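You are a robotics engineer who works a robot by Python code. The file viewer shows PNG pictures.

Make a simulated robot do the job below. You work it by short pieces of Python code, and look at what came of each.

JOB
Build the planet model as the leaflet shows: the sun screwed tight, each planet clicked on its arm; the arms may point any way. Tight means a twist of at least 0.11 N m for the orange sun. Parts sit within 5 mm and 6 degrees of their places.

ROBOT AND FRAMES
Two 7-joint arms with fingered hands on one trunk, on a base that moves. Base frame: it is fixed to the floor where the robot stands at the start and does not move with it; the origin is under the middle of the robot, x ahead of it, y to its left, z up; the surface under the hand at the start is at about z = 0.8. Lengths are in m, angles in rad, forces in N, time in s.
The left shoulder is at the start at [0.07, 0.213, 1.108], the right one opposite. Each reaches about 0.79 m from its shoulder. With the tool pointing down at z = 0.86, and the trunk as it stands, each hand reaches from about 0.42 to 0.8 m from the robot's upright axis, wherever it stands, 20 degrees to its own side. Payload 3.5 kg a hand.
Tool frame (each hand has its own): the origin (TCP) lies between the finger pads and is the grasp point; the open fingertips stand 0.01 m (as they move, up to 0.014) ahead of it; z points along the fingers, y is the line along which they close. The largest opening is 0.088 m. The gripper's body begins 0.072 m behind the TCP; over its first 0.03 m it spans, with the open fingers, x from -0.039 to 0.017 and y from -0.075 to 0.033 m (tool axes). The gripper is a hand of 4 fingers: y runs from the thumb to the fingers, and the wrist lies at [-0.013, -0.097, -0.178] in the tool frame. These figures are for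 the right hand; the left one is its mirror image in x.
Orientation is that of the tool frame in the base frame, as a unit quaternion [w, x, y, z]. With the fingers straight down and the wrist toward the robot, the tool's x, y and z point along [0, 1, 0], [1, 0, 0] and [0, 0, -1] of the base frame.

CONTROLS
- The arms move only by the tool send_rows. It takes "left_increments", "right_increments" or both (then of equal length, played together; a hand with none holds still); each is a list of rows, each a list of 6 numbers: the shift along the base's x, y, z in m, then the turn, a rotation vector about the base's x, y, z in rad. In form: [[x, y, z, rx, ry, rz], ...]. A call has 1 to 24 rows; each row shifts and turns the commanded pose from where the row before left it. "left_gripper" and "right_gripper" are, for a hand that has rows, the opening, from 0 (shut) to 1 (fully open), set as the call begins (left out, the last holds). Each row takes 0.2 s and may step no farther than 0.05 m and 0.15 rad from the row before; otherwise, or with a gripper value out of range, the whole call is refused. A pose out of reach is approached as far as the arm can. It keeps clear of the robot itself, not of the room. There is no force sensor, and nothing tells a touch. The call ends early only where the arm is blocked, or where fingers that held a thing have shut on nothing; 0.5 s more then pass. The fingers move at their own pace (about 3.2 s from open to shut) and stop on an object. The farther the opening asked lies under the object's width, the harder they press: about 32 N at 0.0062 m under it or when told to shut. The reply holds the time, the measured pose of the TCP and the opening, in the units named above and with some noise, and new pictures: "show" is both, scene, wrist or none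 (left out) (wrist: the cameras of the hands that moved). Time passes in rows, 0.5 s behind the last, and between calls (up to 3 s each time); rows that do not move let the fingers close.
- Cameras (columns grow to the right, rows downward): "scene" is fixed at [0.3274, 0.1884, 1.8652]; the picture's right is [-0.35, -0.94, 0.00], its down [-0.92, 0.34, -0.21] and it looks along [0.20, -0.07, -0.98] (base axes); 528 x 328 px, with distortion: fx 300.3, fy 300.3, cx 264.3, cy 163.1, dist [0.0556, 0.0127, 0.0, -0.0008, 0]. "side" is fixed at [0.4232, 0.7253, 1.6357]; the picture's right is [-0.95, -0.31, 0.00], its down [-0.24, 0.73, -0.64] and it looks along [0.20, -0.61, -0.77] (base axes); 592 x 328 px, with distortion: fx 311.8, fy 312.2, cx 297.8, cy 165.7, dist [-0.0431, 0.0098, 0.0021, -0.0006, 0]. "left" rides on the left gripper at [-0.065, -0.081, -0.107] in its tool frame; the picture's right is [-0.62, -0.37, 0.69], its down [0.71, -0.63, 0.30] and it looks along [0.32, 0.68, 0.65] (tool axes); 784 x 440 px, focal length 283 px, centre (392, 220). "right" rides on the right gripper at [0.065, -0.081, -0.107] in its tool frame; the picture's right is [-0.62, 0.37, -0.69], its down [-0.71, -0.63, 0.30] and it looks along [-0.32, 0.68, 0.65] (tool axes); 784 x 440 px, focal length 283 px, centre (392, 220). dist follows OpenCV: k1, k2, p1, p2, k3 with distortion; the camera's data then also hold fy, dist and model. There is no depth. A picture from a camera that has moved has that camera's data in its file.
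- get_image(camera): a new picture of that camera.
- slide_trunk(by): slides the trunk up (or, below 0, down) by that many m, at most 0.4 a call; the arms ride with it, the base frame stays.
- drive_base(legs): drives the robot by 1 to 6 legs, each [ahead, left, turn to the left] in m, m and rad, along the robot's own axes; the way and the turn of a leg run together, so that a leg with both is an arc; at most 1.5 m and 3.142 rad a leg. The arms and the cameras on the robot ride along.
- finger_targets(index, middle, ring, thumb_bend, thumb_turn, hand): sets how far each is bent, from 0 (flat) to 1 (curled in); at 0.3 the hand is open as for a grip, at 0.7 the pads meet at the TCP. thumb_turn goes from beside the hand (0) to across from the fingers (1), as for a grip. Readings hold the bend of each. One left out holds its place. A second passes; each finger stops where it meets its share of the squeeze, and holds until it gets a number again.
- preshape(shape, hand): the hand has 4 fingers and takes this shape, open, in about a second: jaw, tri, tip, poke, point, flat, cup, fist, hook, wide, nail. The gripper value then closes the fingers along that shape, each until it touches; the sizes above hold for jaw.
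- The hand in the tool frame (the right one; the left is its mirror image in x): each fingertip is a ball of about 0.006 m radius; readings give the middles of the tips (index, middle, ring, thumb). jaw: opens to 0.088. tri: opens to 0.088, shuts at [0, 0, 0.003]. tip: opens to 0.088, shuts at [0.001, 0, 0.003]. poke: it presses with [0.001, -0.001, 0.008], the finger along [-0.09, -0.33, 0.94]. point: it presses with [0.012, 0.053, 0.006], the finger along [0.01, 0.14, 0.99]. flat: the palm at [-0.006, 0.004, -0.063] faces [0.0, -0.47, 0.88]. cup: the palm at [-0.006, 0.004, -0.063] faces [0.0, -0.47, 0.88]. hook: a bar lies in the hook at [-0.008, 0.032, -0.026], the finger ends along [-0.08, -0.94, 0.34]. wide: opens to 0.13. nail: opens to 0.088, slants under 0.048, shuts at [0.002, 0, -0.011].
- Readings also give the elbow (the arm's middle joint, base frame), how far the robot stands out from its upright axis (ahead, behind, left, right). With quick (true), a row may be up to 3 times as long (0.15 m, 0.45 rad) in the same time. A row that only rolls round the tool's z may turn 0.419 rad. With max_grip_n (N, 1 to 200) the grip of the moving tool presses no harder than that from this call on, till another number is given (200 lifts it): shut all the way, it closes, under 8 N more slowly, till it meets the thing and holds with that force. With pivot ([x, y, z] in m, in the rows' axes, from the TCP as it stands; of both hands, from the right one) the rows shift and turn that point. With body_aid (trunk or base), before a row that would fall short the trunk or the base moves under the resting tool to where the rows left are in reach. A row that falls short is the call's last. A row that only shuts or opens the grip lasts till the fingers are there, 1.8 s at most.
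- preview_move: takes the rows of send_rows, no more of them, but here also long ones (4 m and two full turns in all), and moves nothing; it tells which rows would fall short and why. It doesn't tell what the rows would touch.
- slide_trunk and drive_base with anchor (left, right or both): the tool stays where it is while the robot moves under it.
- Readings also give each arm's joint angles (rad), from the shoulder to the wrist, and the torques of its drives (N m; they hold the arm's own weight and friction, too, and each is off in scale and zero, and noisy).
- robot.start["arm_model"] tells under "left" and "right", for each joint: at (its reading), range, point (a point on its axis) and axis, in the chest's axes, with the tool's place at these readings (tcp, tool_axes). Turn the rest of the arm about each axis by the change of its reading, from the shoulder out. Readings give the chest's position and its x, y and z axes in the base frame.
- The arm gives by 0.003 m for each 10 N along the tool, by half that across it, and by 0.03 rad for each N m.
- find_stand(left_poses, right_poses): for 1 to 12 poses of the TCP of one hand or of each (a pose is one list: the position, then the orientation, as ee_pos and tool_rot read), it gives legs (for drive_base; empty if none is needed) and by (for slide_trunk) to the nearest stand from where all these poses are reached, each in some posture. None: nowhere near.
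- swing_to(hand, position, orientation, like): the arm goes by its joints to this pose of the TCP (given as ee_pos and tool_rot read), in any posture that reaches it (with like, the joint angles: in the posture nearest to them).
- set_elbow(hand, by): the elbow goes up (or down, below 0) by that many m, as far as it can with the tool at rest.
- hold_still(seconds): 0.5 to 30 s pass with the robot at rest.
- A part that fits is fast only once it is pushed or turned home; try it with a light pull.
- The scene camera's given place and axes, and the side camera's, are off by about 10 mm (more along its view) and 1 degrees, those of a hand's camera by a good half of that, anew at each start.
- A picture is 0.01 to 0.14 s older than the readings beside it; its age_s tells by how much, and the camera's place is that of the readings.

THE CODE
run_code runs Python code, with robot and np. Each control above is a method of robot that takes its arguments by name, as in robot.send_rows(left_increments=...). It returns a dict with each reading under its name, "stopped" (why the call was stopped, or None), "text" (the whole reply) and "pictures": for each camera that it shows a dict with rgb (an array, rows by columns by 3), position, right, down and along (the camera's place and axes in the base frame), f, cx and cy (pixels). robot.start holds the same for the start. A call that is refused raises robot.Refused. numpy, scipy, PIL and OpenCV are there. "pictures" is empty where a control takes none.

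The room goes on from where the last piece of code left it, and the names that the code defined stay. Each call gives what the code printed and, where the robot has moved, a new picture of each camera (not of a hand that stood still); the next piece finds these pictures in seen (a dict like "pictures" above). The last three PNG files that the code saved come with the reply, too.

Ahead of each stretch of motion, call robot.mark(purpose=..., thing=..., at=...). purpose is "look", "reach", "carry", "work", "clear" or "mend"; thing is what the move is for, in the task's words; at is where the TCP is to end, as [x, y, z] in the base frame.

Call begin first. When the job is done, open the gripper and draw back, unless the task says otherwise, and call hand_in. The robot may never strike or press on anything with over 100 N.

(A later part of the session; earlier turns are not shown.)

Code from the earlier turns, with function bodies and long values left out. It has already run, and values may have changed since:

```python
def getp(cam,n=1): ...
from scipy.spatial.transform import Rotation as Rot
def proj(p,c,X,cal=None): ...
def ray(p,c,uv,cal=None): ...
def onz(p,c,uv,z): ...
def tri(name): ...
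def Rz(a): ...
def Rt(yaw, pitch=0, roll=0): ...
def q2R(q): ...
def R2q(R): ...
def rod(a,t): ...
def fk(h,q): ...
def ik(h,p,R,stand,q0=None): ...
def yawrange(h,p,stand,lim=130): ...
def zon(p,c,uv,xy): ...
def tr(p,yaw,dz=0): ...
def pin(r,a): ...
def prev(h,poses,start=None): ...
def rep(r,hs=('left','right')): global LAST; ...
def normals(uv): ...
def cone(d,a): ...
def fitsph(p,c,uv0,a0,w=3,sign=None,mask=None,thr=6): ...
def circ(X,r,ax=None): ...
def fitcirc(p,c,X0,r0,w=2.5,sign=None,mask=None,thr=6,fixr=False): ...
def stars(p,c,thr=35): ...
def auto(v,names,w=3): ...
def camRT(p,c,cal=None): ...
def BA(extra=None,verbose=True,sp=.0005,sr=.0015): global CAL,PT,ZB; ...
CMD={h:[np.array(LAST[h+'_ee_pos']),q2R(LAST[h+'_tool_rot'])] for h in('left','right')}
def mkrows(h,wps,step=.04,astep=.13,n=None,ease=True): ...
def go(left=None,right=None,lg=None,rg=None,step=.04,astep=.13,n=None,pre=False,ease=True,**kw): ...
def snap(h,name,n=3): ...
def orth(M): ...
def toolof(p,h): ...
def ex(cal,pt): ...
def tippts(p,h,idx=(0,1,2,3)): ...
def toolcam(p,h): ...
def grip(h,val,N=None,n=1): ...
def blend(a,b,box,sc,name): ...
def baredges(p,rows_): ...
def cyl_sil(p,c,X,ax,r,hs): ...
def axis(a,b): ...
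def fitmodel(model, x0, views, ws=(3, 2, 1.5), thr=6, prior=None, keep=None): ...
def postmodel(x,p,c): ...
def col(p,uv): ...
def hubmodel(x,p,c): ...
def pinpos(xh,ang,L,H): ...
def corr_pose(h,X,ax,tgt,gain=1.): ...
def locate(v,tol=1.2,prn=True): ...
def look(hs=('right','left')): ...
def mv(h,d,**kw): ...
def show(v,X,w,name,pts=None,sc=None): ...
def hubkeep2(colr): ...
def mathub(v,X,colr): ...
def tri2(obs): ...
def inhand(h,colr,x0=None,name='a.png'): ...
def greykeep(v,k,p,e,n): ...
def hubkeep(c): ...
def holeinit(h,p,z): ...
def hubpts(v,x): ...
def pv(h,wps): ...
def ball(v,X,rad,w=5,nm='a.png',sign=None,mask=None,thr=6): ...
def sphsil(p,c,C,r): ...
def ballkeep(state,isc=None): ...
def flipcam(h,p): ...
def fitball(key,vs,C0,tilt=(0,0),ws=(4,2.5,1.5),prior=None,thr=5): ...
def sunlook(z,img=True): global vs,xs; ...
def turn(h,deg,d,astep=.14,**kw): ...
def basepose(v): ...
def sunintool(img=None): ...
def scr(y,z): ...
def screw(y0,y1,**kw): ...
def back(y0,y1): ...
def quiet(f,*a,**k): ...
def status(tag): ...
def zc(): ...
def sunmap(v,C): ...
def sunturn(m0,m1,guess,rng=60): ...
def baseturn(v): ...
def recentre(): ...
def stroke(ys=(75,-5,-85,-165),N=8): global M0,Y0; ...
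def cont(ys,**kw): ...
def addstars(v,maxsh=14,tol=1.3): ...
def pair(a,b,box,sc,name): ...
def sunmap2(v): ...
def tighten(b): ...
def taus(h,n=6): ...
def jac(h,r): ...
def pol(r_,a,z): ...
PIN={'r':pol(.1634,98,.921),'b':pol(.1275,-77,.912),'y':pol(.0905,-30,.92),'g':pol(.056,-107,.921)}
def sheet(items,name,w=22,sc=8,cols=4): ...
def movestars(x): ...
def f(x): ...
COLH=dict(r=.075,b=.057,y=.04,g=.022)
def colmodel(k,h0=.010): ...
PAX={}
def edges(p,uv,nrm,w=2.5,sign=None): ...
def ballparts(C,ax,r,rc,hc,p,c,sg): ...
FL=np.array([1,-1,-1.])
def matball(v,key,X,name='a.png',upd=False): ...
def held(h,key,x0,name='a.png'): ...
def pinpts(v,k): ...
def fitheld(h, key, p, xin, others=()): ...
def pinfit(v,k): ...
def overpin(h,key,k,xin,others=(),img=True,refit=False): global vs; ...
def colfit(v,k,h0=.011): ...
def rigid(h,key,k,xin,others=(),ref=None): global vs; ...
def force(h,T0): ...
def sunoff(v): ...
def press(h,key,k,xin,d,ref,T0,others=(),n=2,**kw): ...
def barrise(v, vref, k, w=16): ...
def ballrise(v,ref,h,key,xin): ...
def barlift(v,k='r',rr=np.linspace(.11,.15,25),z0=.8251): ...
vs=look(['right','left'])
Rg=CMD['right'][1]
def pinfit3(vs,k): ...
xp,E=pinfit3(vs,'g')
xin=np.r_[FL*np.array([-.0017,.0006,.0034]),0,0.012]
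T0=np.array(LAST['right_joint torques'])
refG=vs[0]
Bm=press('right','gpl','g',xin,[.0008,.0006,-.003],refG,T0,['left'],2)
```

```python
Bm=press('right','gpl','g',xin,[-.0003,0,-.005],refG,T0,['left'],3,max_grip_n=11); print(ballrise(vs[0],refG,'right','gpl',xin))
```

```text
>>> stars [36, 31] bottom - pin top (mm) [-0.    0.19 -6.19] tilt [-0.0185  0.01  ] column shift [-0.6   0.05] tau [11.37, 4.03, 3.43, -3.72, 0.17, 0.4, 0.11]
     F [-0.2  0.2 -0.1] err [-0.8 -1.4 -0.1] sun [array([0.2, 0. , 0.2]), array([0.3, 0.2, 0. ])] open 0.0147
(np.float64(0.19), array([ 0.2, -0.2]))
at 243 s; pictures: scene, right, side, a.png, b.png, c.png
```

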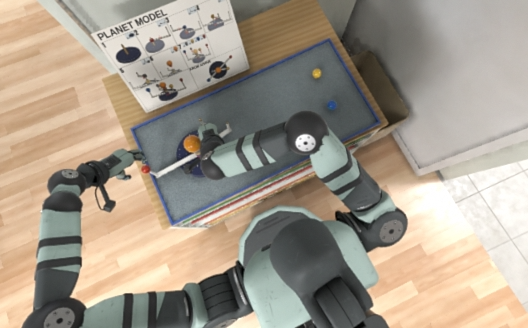

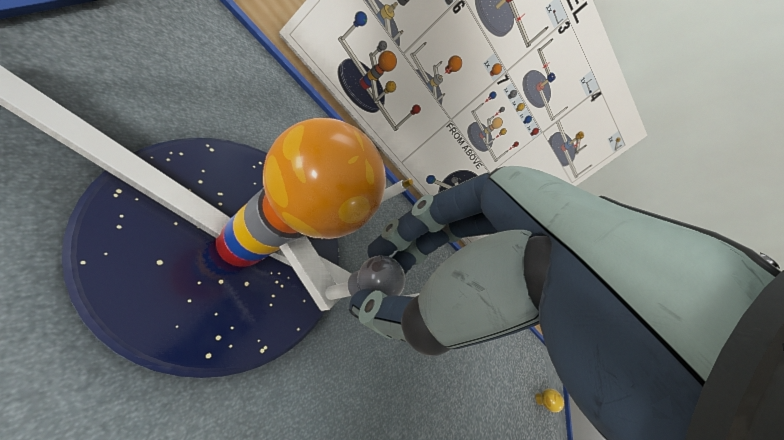

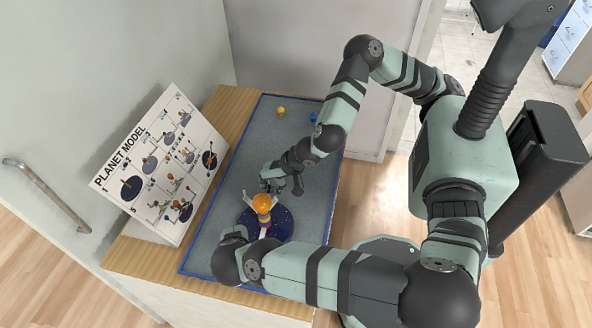

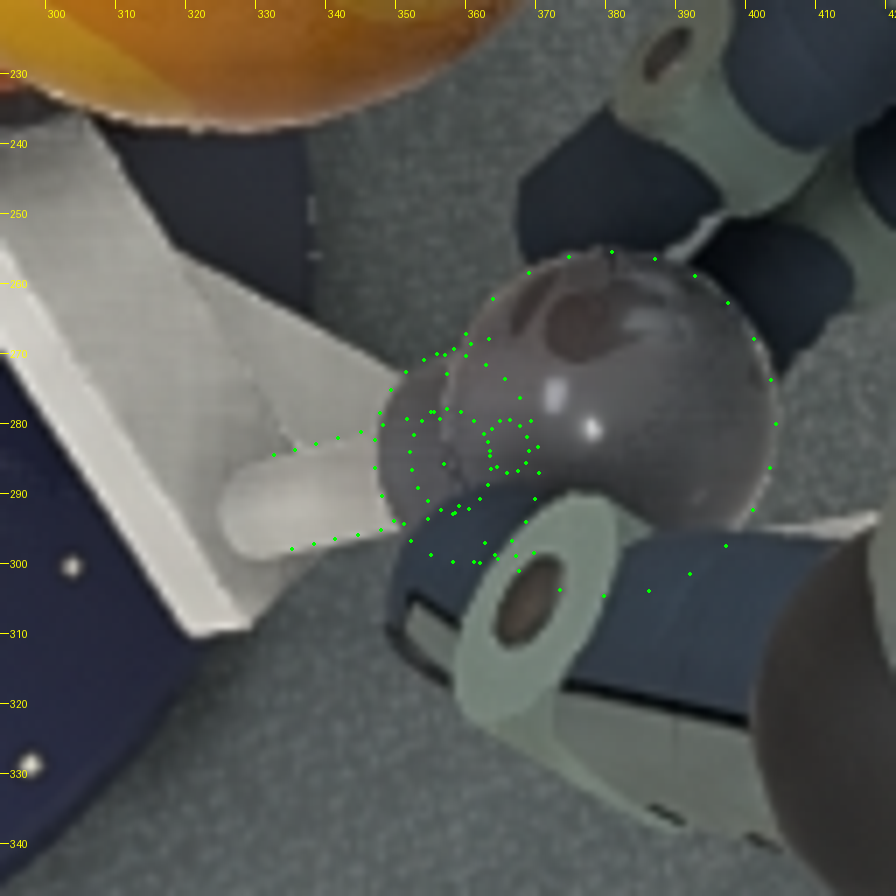

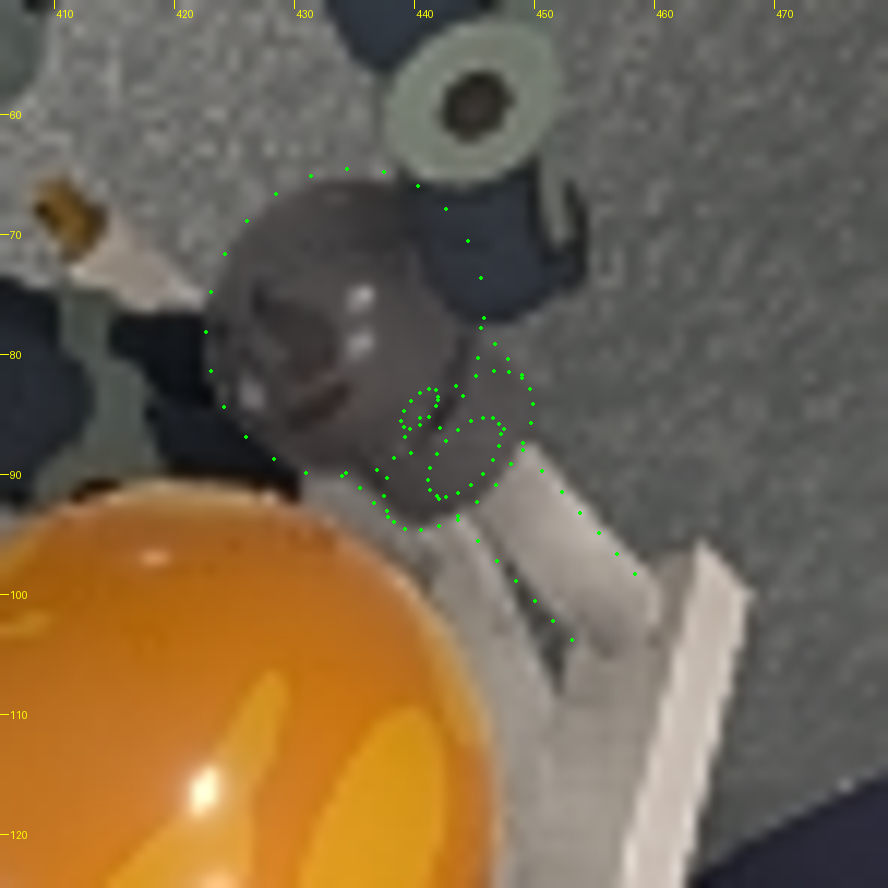

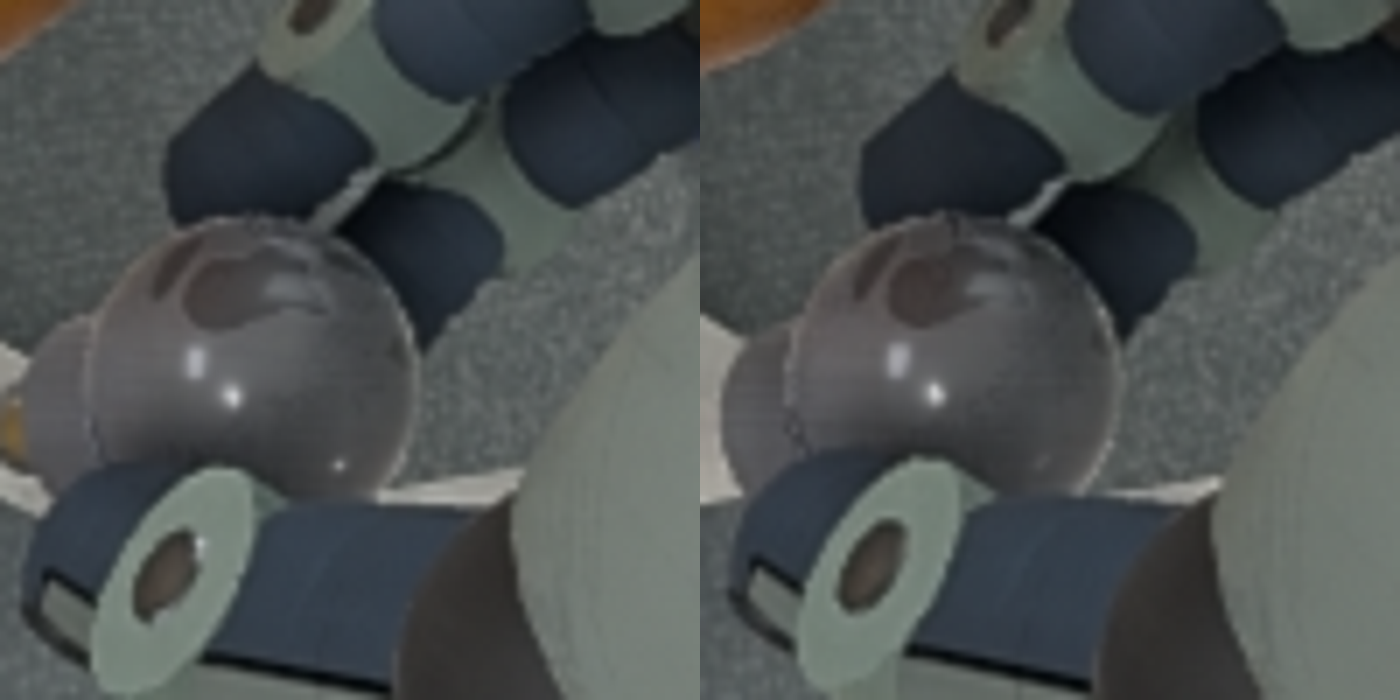

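```python
neutralG=CMD['right'][0].copy(); vN=list(vs)
Bm=press('right','gpl','g',xin,[0,0,-.0035],refG,T0,['left'],3); print(ballrise(vs[0],refG,'right','gpl',xin))
```

```text
>>> stars [34, 30] bottom - pin top (mm) [-0.07 -0.35 -8.17] tilt [-0.018   0.0102] column shift [-0.65 -0.03] tau [10.69, 3.63, 3.54, -3.55, -0.16, 0.28, 0.01]
     F [-0.3  1.1 -1.8] err [-0.7 -2.1  2.4] sun [array([0.3, 0.1, 0.3]), array([ 0.3,  0.2, -0. ])] open 0.0149
(np.float64(0.71), array([1.2, 0.8]))
at 244 s; pictures: scene, side, a.png, b.png, c.png
```

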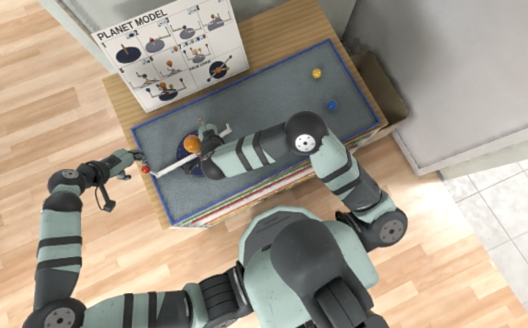

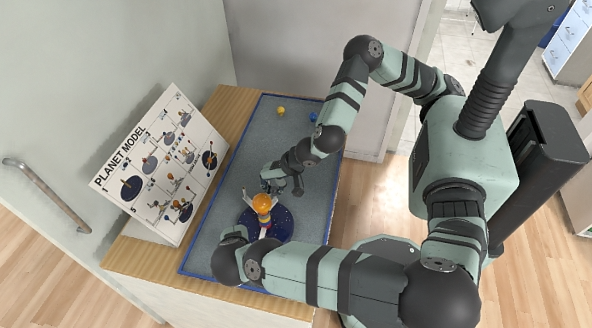

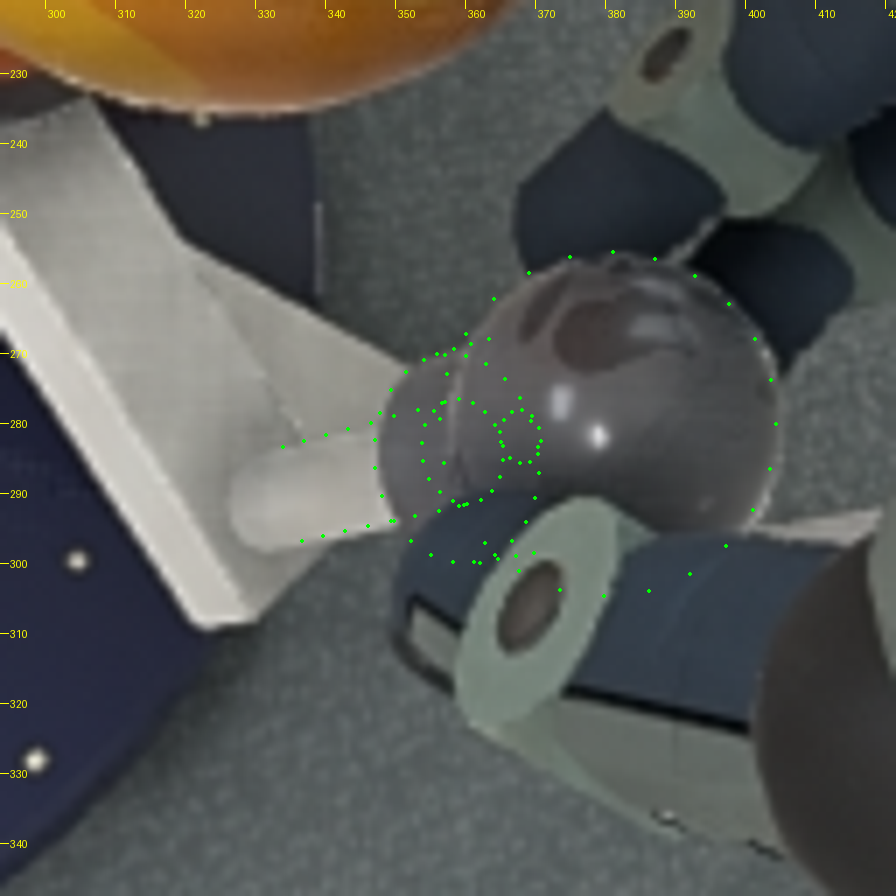

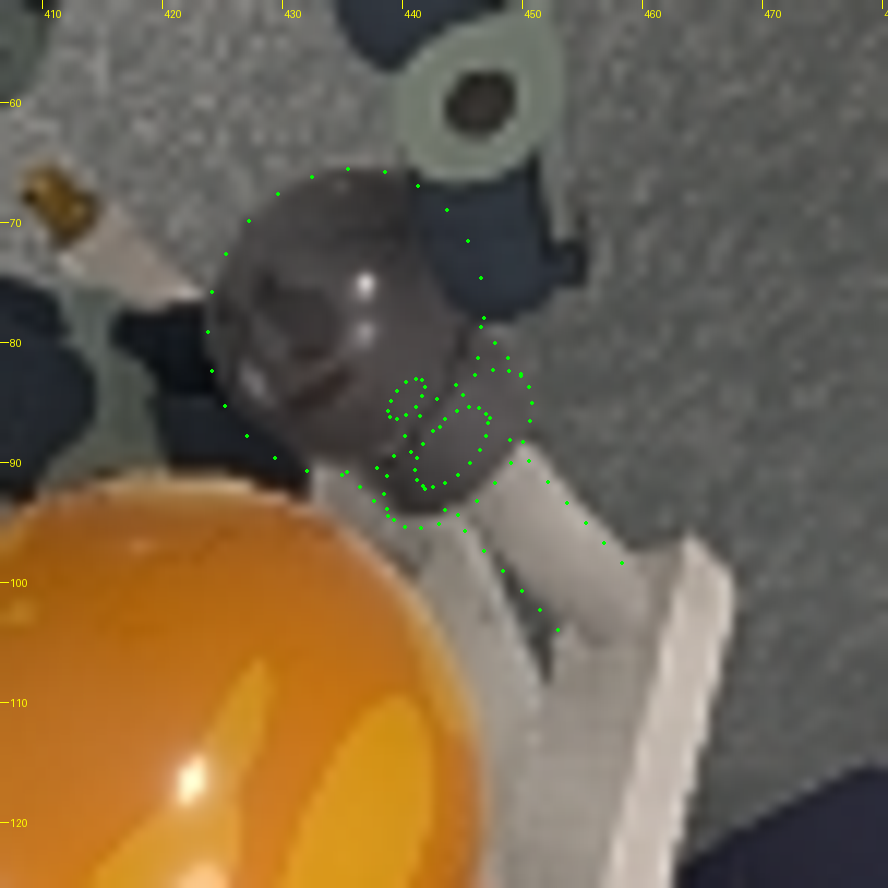

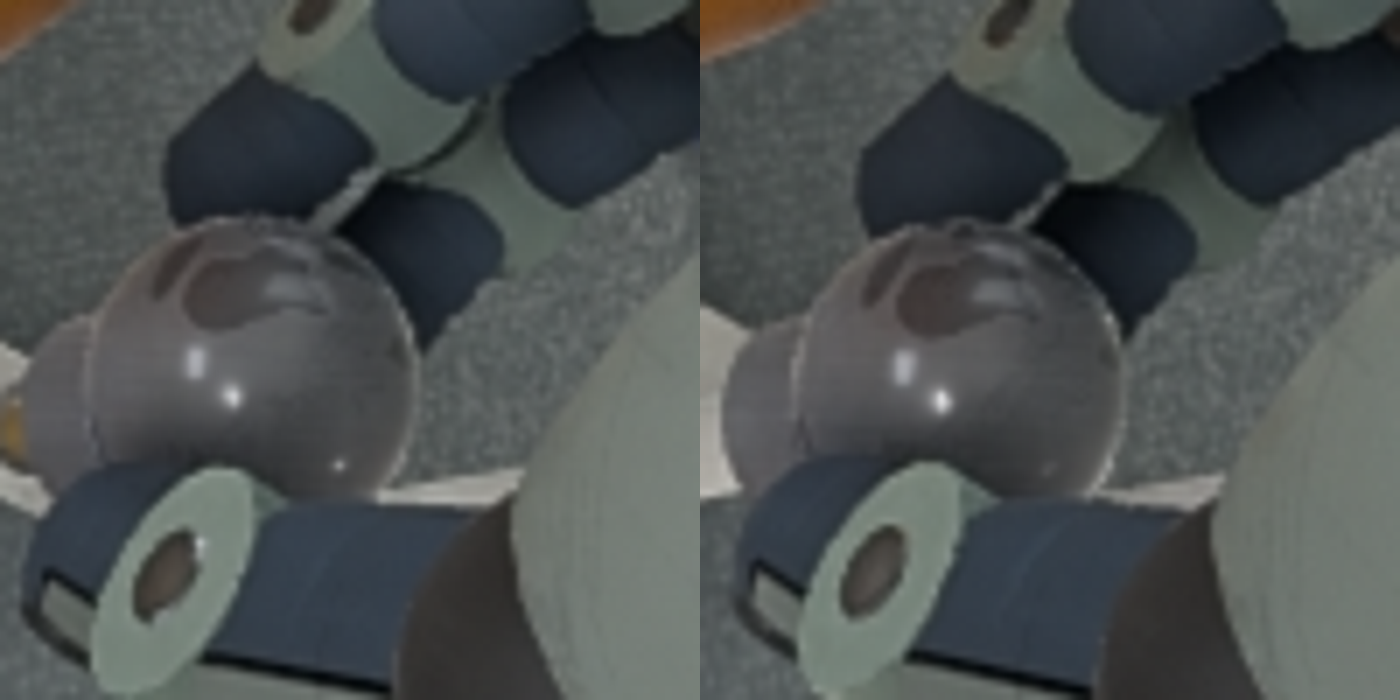

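```python
vA=list(vs)
Bm=press('right','gpl','g',xin,[0,0,-.004],refG,T0,['left'],3); print(ballrise(vs[0],refG,'right','gpl',xin)); pair(vA[1],vs[1],(410,55,480,125),10,'b.png')
```

```text
>>> stars [35, 32] bottom - pin top (mm) [-0.26 -0.51 -9.35] tilt [-0.0211  0.0102] column shift [-0.92 -0.02] tau [8.67, 3.29, 2.58, -2.26, -0.47, 0.12, 0.08]
     F [ 1.6  2.  -8. ] err [ 0.2 -1.1  5. ] sun [array([0.1, 0.2, 0.1]), array([ 0. ,  0.1, -0.1])] open 0.0162
(np.float64(1.5), array([2.3, 0.9]))
at 245 s; pictures: scene, side, a.png, c.png, b.png
```

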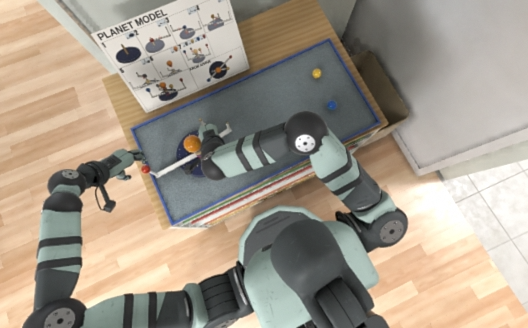

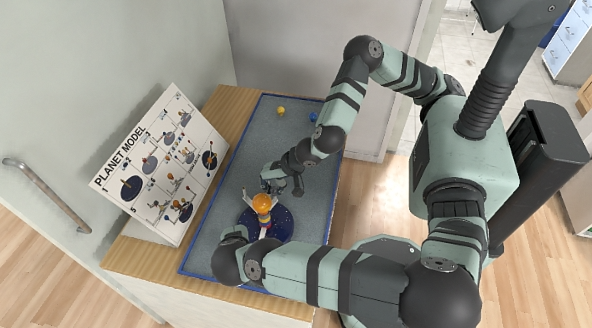

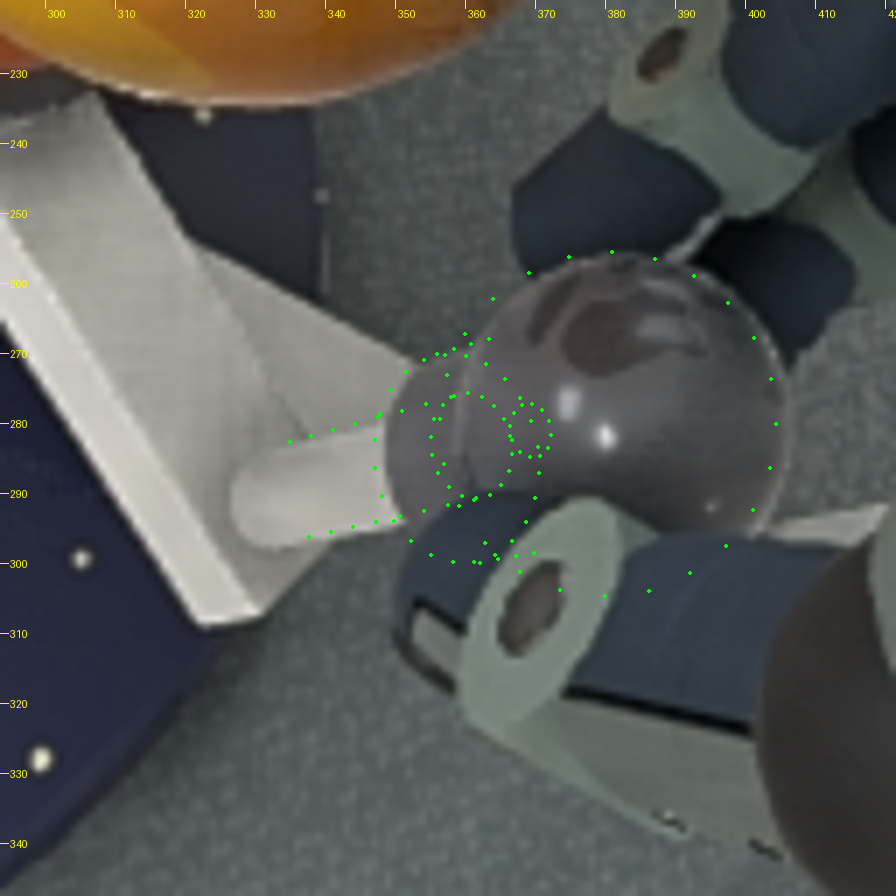

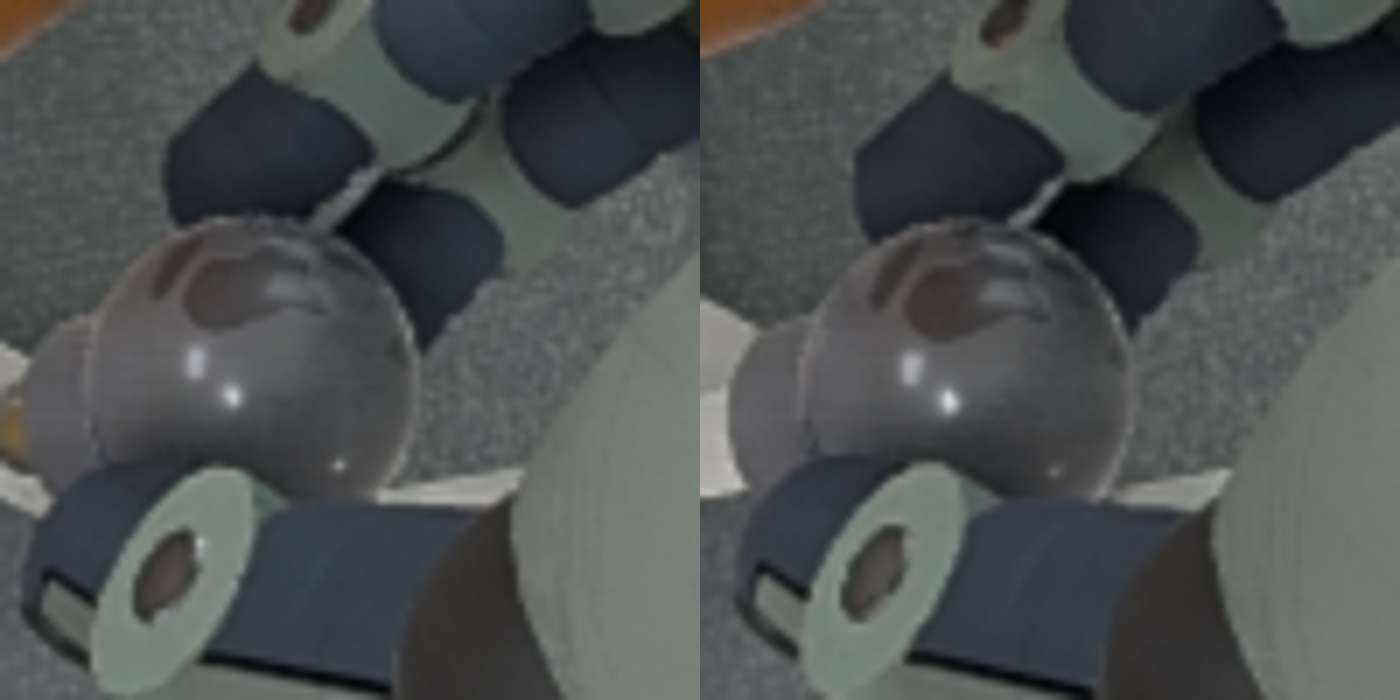

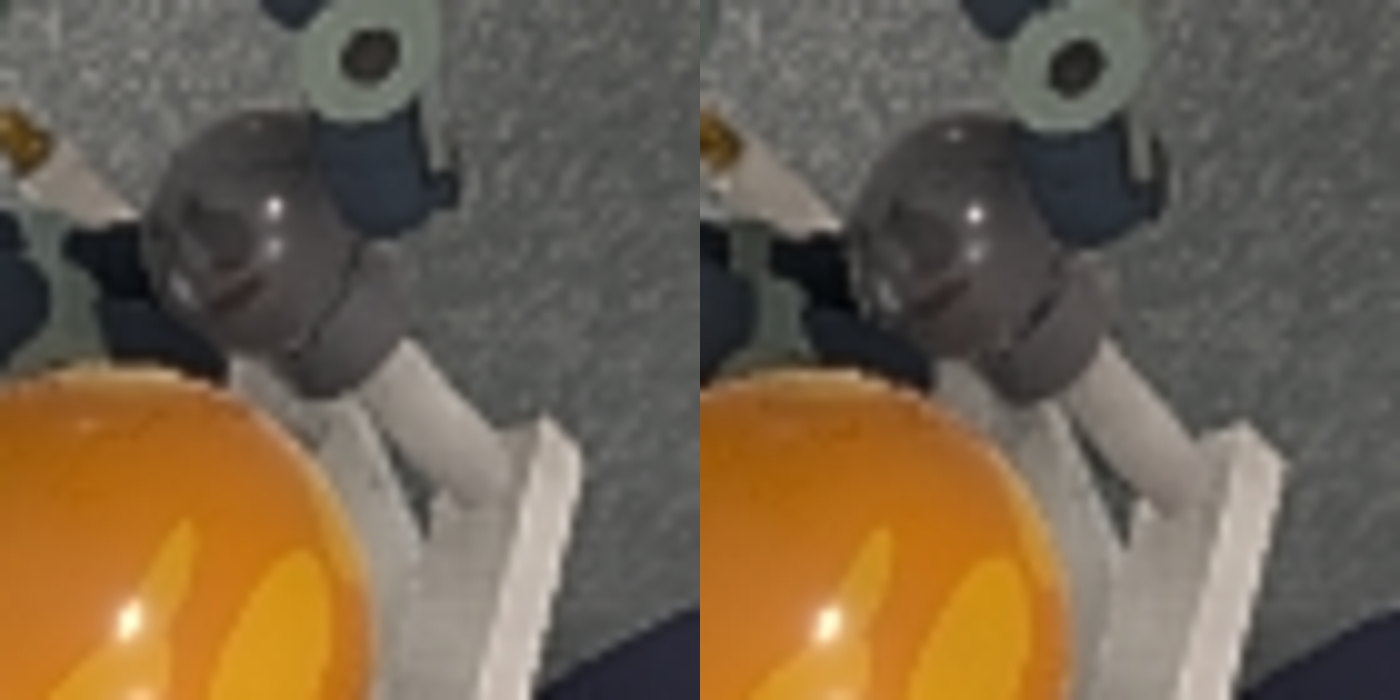

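```python
vP=list(vs)
Bm=press('right','gpl','g',xin,[0,0,.0105],refG,T0,['left'],4); print(ballrise(vs[0],refG,'right','gpl',xin)); pair(vP[1],vs[1],(410,55,480,125),10,'b.png'); pair(vP[0],vs[0],(310,235,410,335),7,'c.png')
```

```text
>>> stars [36, 36] bottom - pin top (mm) [ 0.01  0.98 -4.33] tilt [-0.0173  0.0099] column shift [-0.14 -0.05] tau [13.22, 5.07, 3.09, -4.01, 0.8, 0.68, 0.05]
     F [-0.  -1.9  3.4] err [-0.4 -0.5 -1.6] sun [array([0.2, 0. , 0.2]), array([0.4, 0.2, 0.1])] open 0.0146
(np.float64(-0.39), array([-0.6, -0.3]))
at 246 s; pictures: scene, right, side, a.png, b.png, c.png
```

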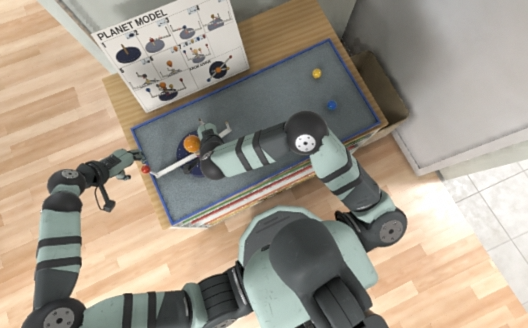

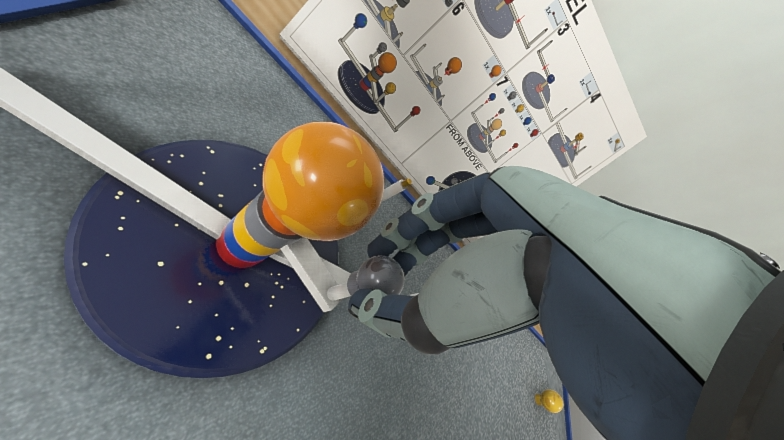

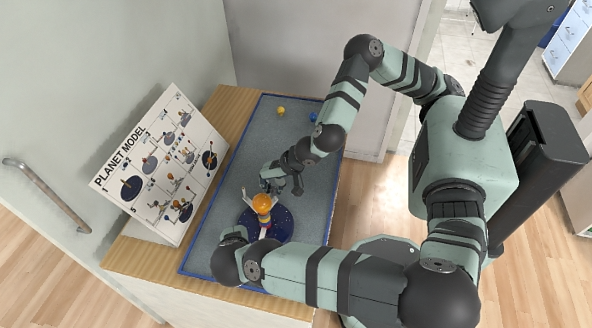

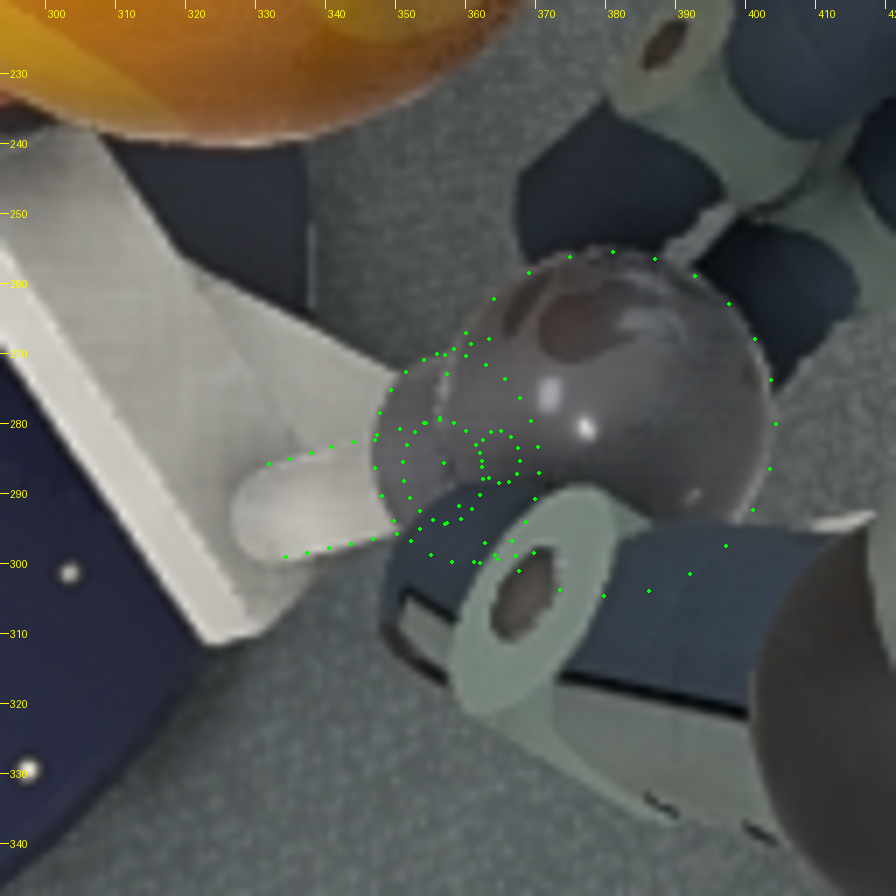

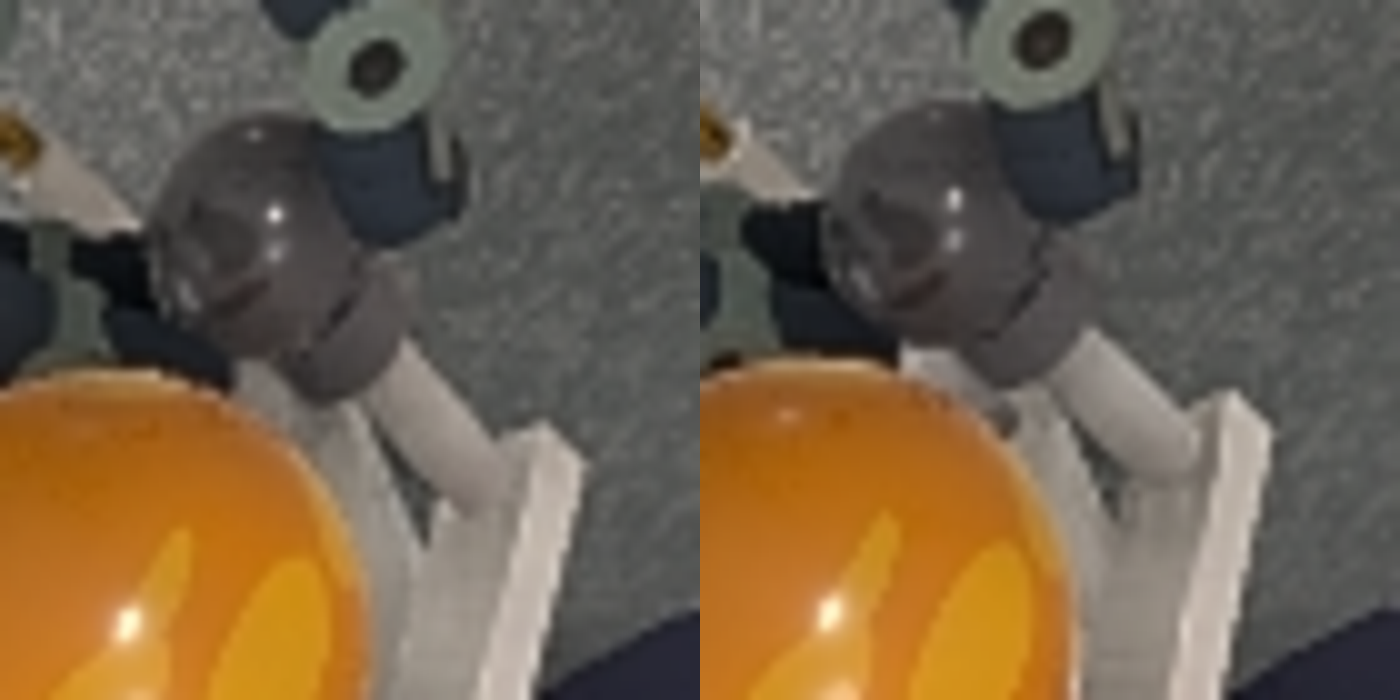

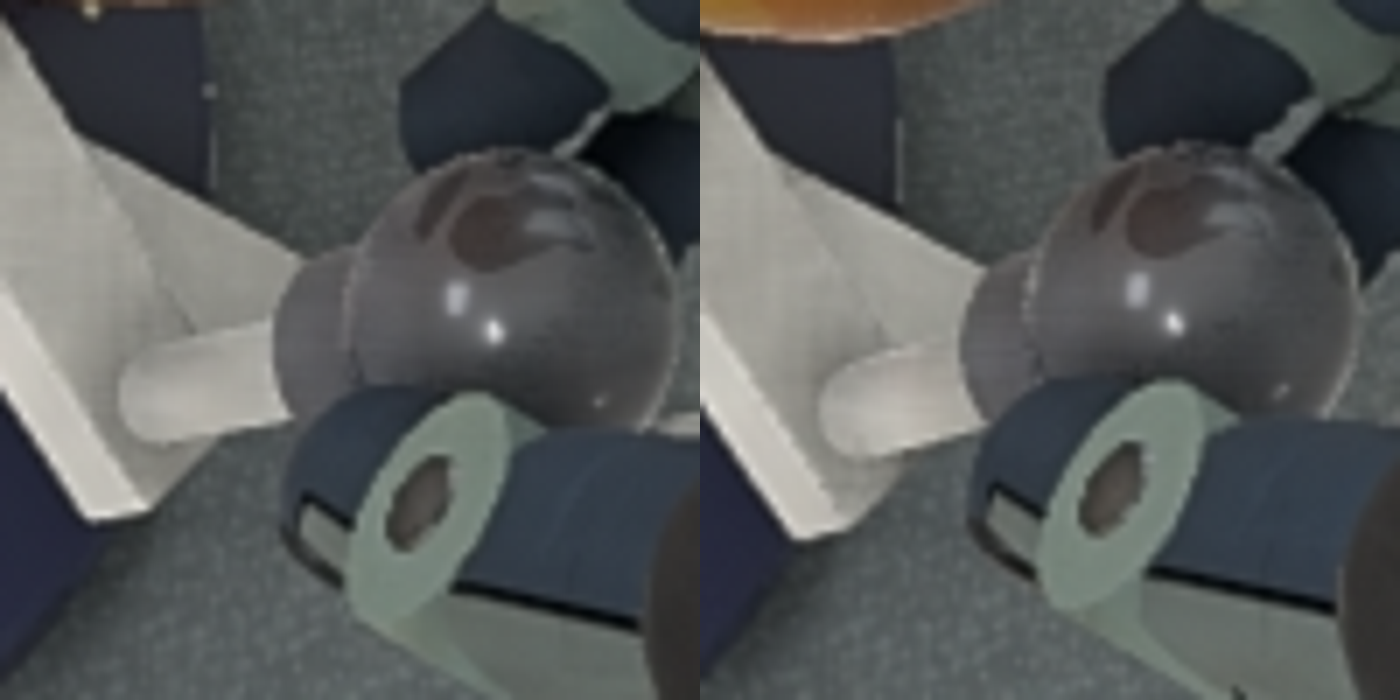

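```python
quiet(mv,'right',[0,0,-.0037],n=2,ease=False)
robot.mark(purpose='clear',thing='grey planet',at=list(map(float,CMD['right'][0]+[0,0,.045])))
grip('right',.05)
vs=quiet(look,['right','left']); vG=list(vs)
show(vs[0],PIN['g'],64,'a.png',pinpts(vs[0],'g')); show(vs[1],PIN['g'],37,'b.png',pinpts(vs[1],'g'))
print(PT['ypl'],PT['bpl'])
c0=CMD['right'][0].copy(); Y=np.array(PT['ypl'])
go(right=[(c0+[0,0,.03],Rg),(c0+[.003,-.015,.05],Rg),(np.array([.70,.12,.985]),Rg),(Y+[-.01,.04,.10],Rt(0)),(Y+[0,0,.045],Rt(0))],pre=True)
for yw in (0,10,20,30):
    print(yw,robot.find_stand(right_poses=[list(map(float,np.r_[PIN['y']+[0,0,.01],np.roll(Rot.from_matrix(Rt(yw)).as_quat(),1)]))])['text'][:150])
```

```text
t 247.0 stopped None base [0.1617, 0.1412, 0.084] chest [0.1657, 0.143, 1.1068]
right [0.6452, 0.2668, 0.9334] yaw -0.16 z [ 0.0028 -0.     -1.    ] open 0.0145 tri [0.64, 0.63, 1.0, 0.61, 1.0]
   tips [[0.008, 0.0124, 0.0045], [-0.0068, 0.0129, 0.0042], [-0.0212, -0.0039, -0.0547], [0.0007, -0.0155, 0.0019]]
   q [2.187, -0.239, 1.126, 1.562, 1.183, 0.016, 0.304] tau [12.17, 4.18, 3.79, -3.57, 0.12, 0.37, 0.03] elbow [0.479, 0.0506, 1.2598]
[ 0.7918 -0.1783  0.8307] [ 0.6574 -0.1814  0.8298]
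16 every row is in reach
right fingertips at the last pose, as now bent (base frame): [[0.804, -0.171, 0.871], [0.805, -0.186, 0.871], [0.788, -0.2, 0.93], [0.776, -0.178, 0.873]]
0 legs: [[0.0, 0.075, 0.0]]
by: 0.0
10 legs: [[0.0, 0.075, 0.0]]
by: 0.0
20 legs: [[0.0, 0.075, 0.0]]
by: 0.0
30 legs: [[0.0, 0.075, 0.0]]
by: 0.0
at 247 s; pictures: scene, side, a.png, b.png
```

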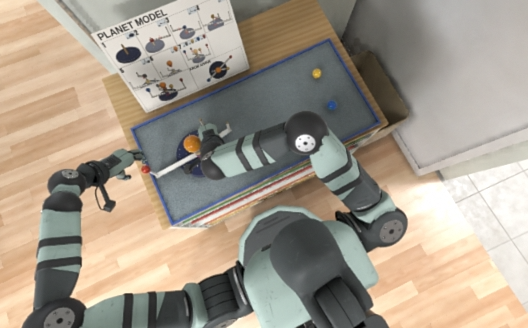

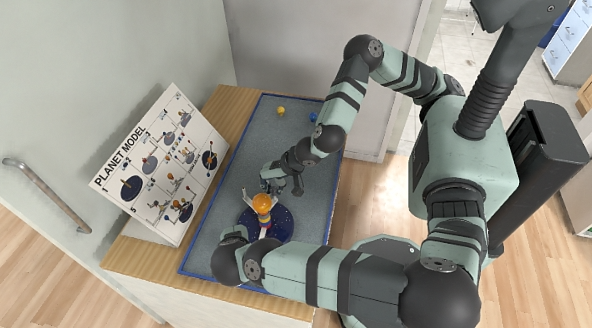

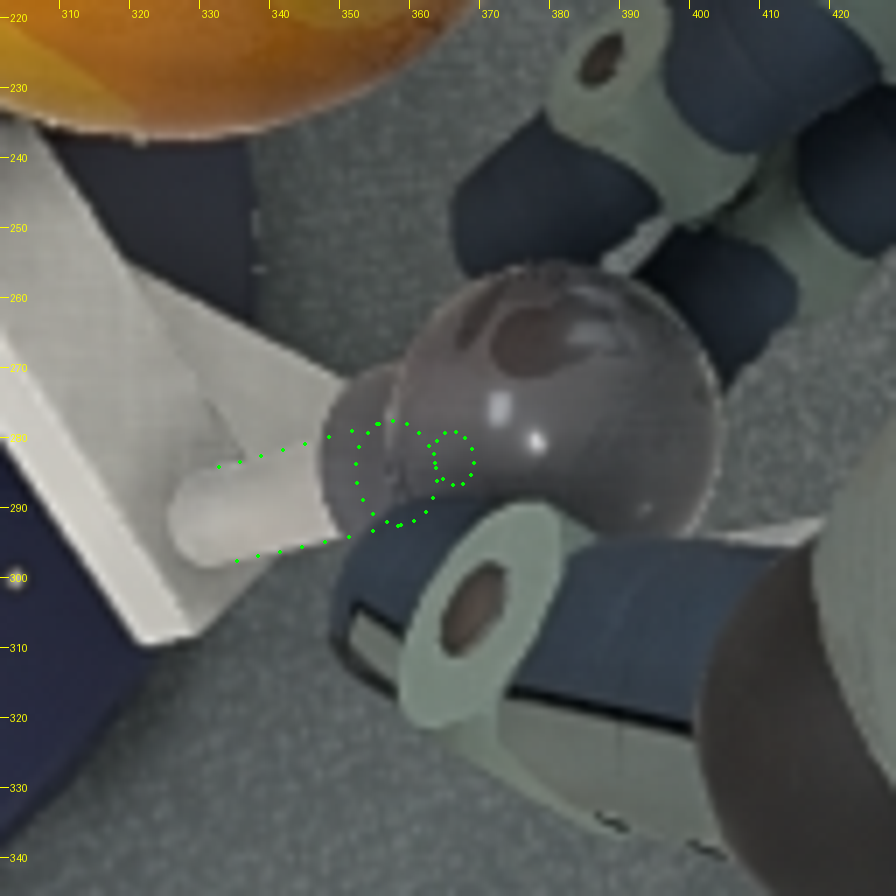

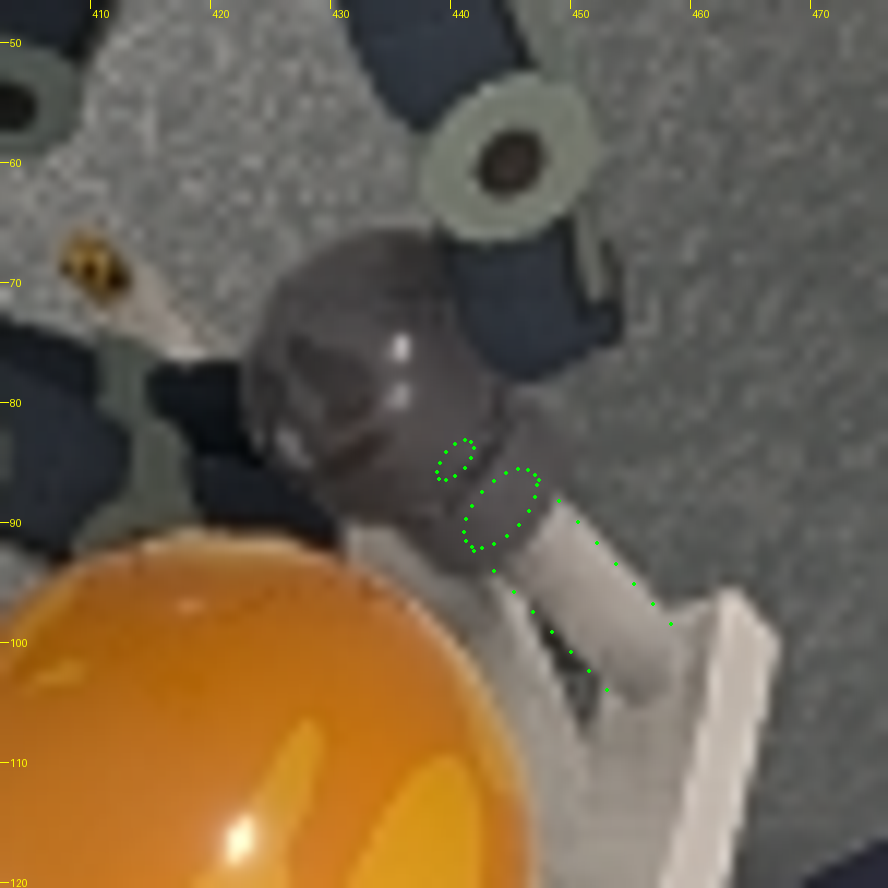

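```python
grip('right',.052/.088)
vs=quiet(look,['right','left']); vG=list(vs)
show(vs[0],PIN['g'],64,'a.png',pinpts(vs[0],'g')); show(vs[1],PIN['g'],37,'b.png',pinpts(vs[1],'g'))
for yw in (0,10,20,30,40):
    print(yw,end=' '); go(right=[(c0+[0,0,.05],Rg),(PIN['y']+[0,0,.05],Rt(yw)),(PIN['y']+[0.003,0.003,.002],Rt(yw))],pre=True)
```

```text
t 248.6 stopped None base [0.1617, 0.1413, 0.084] chest [0.1658, 0.1431, 1.1067]
right [0.645, 0.2672, 0.9333] yaw -0.16 z [ 0.0028 -0.     -1.    ] open 0.0512 tri [0.46, 0.47, 0.95, 0.47, 1.0]
   tips [[0.0069, 0.0321, 0.0037], [-0.0069, 0.0322, 0.0029], [-0.0206, -0.0053, -0.0474], [0.0002, -0.0331, 0.0022]]
   q [2.187, -0.239, 1.126, 1.562, 1.183, 0.016, 0.304] tau [12.43, 4.65, 3.52, -3.73, 0.22, 0.43, 0.03] elbow [0.479, 0.0506, 1.2598]
0 7 every row is in reach
right fingertips at the last pose, as now bent (base frame): [[0.772, 0.285, 0.917], [0.772, 0.271, 0.917], [0.734, 0.257, 0.966], [0.707, 0.278, 0.917]]
10 7 every row is in reach
right fingertips at the last pose, as now bent (base frame): [[0.77, 0.29, 0.917], [0.773, 0.276, 0.917], [0.738, 0.256, 0.966], [0.708, 0.272, 0.917]]
20 8 every row is in reach
right fingertips at the last pose, as now bent (base frame): [[0.768, 0.295, 0.916], [0.773, 0.282, 0.916], [0.742, 0.256, 0.966], [0.709, 0.266, 0.917]]
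30 9 every row is in reach
right fingertips at the last pose, as now bent (base frame): [[0.764, 0.3, 0.916], [0.771, 0.288, 0.916], [0.745, 0.256, 0.966], [0.712, 0.261, 0.917]]
40 10 every row is in reach
right fingertips at the last pose, as now bent (base frame): [[0.76, 0.303, 0.916], [0.769, 0.293, 0.916], [0.749, 0.257, 0.966], [0.715, 0.256, 0.917]]
at 249 s; pictures: scene, right, side, a.png, b.png
```

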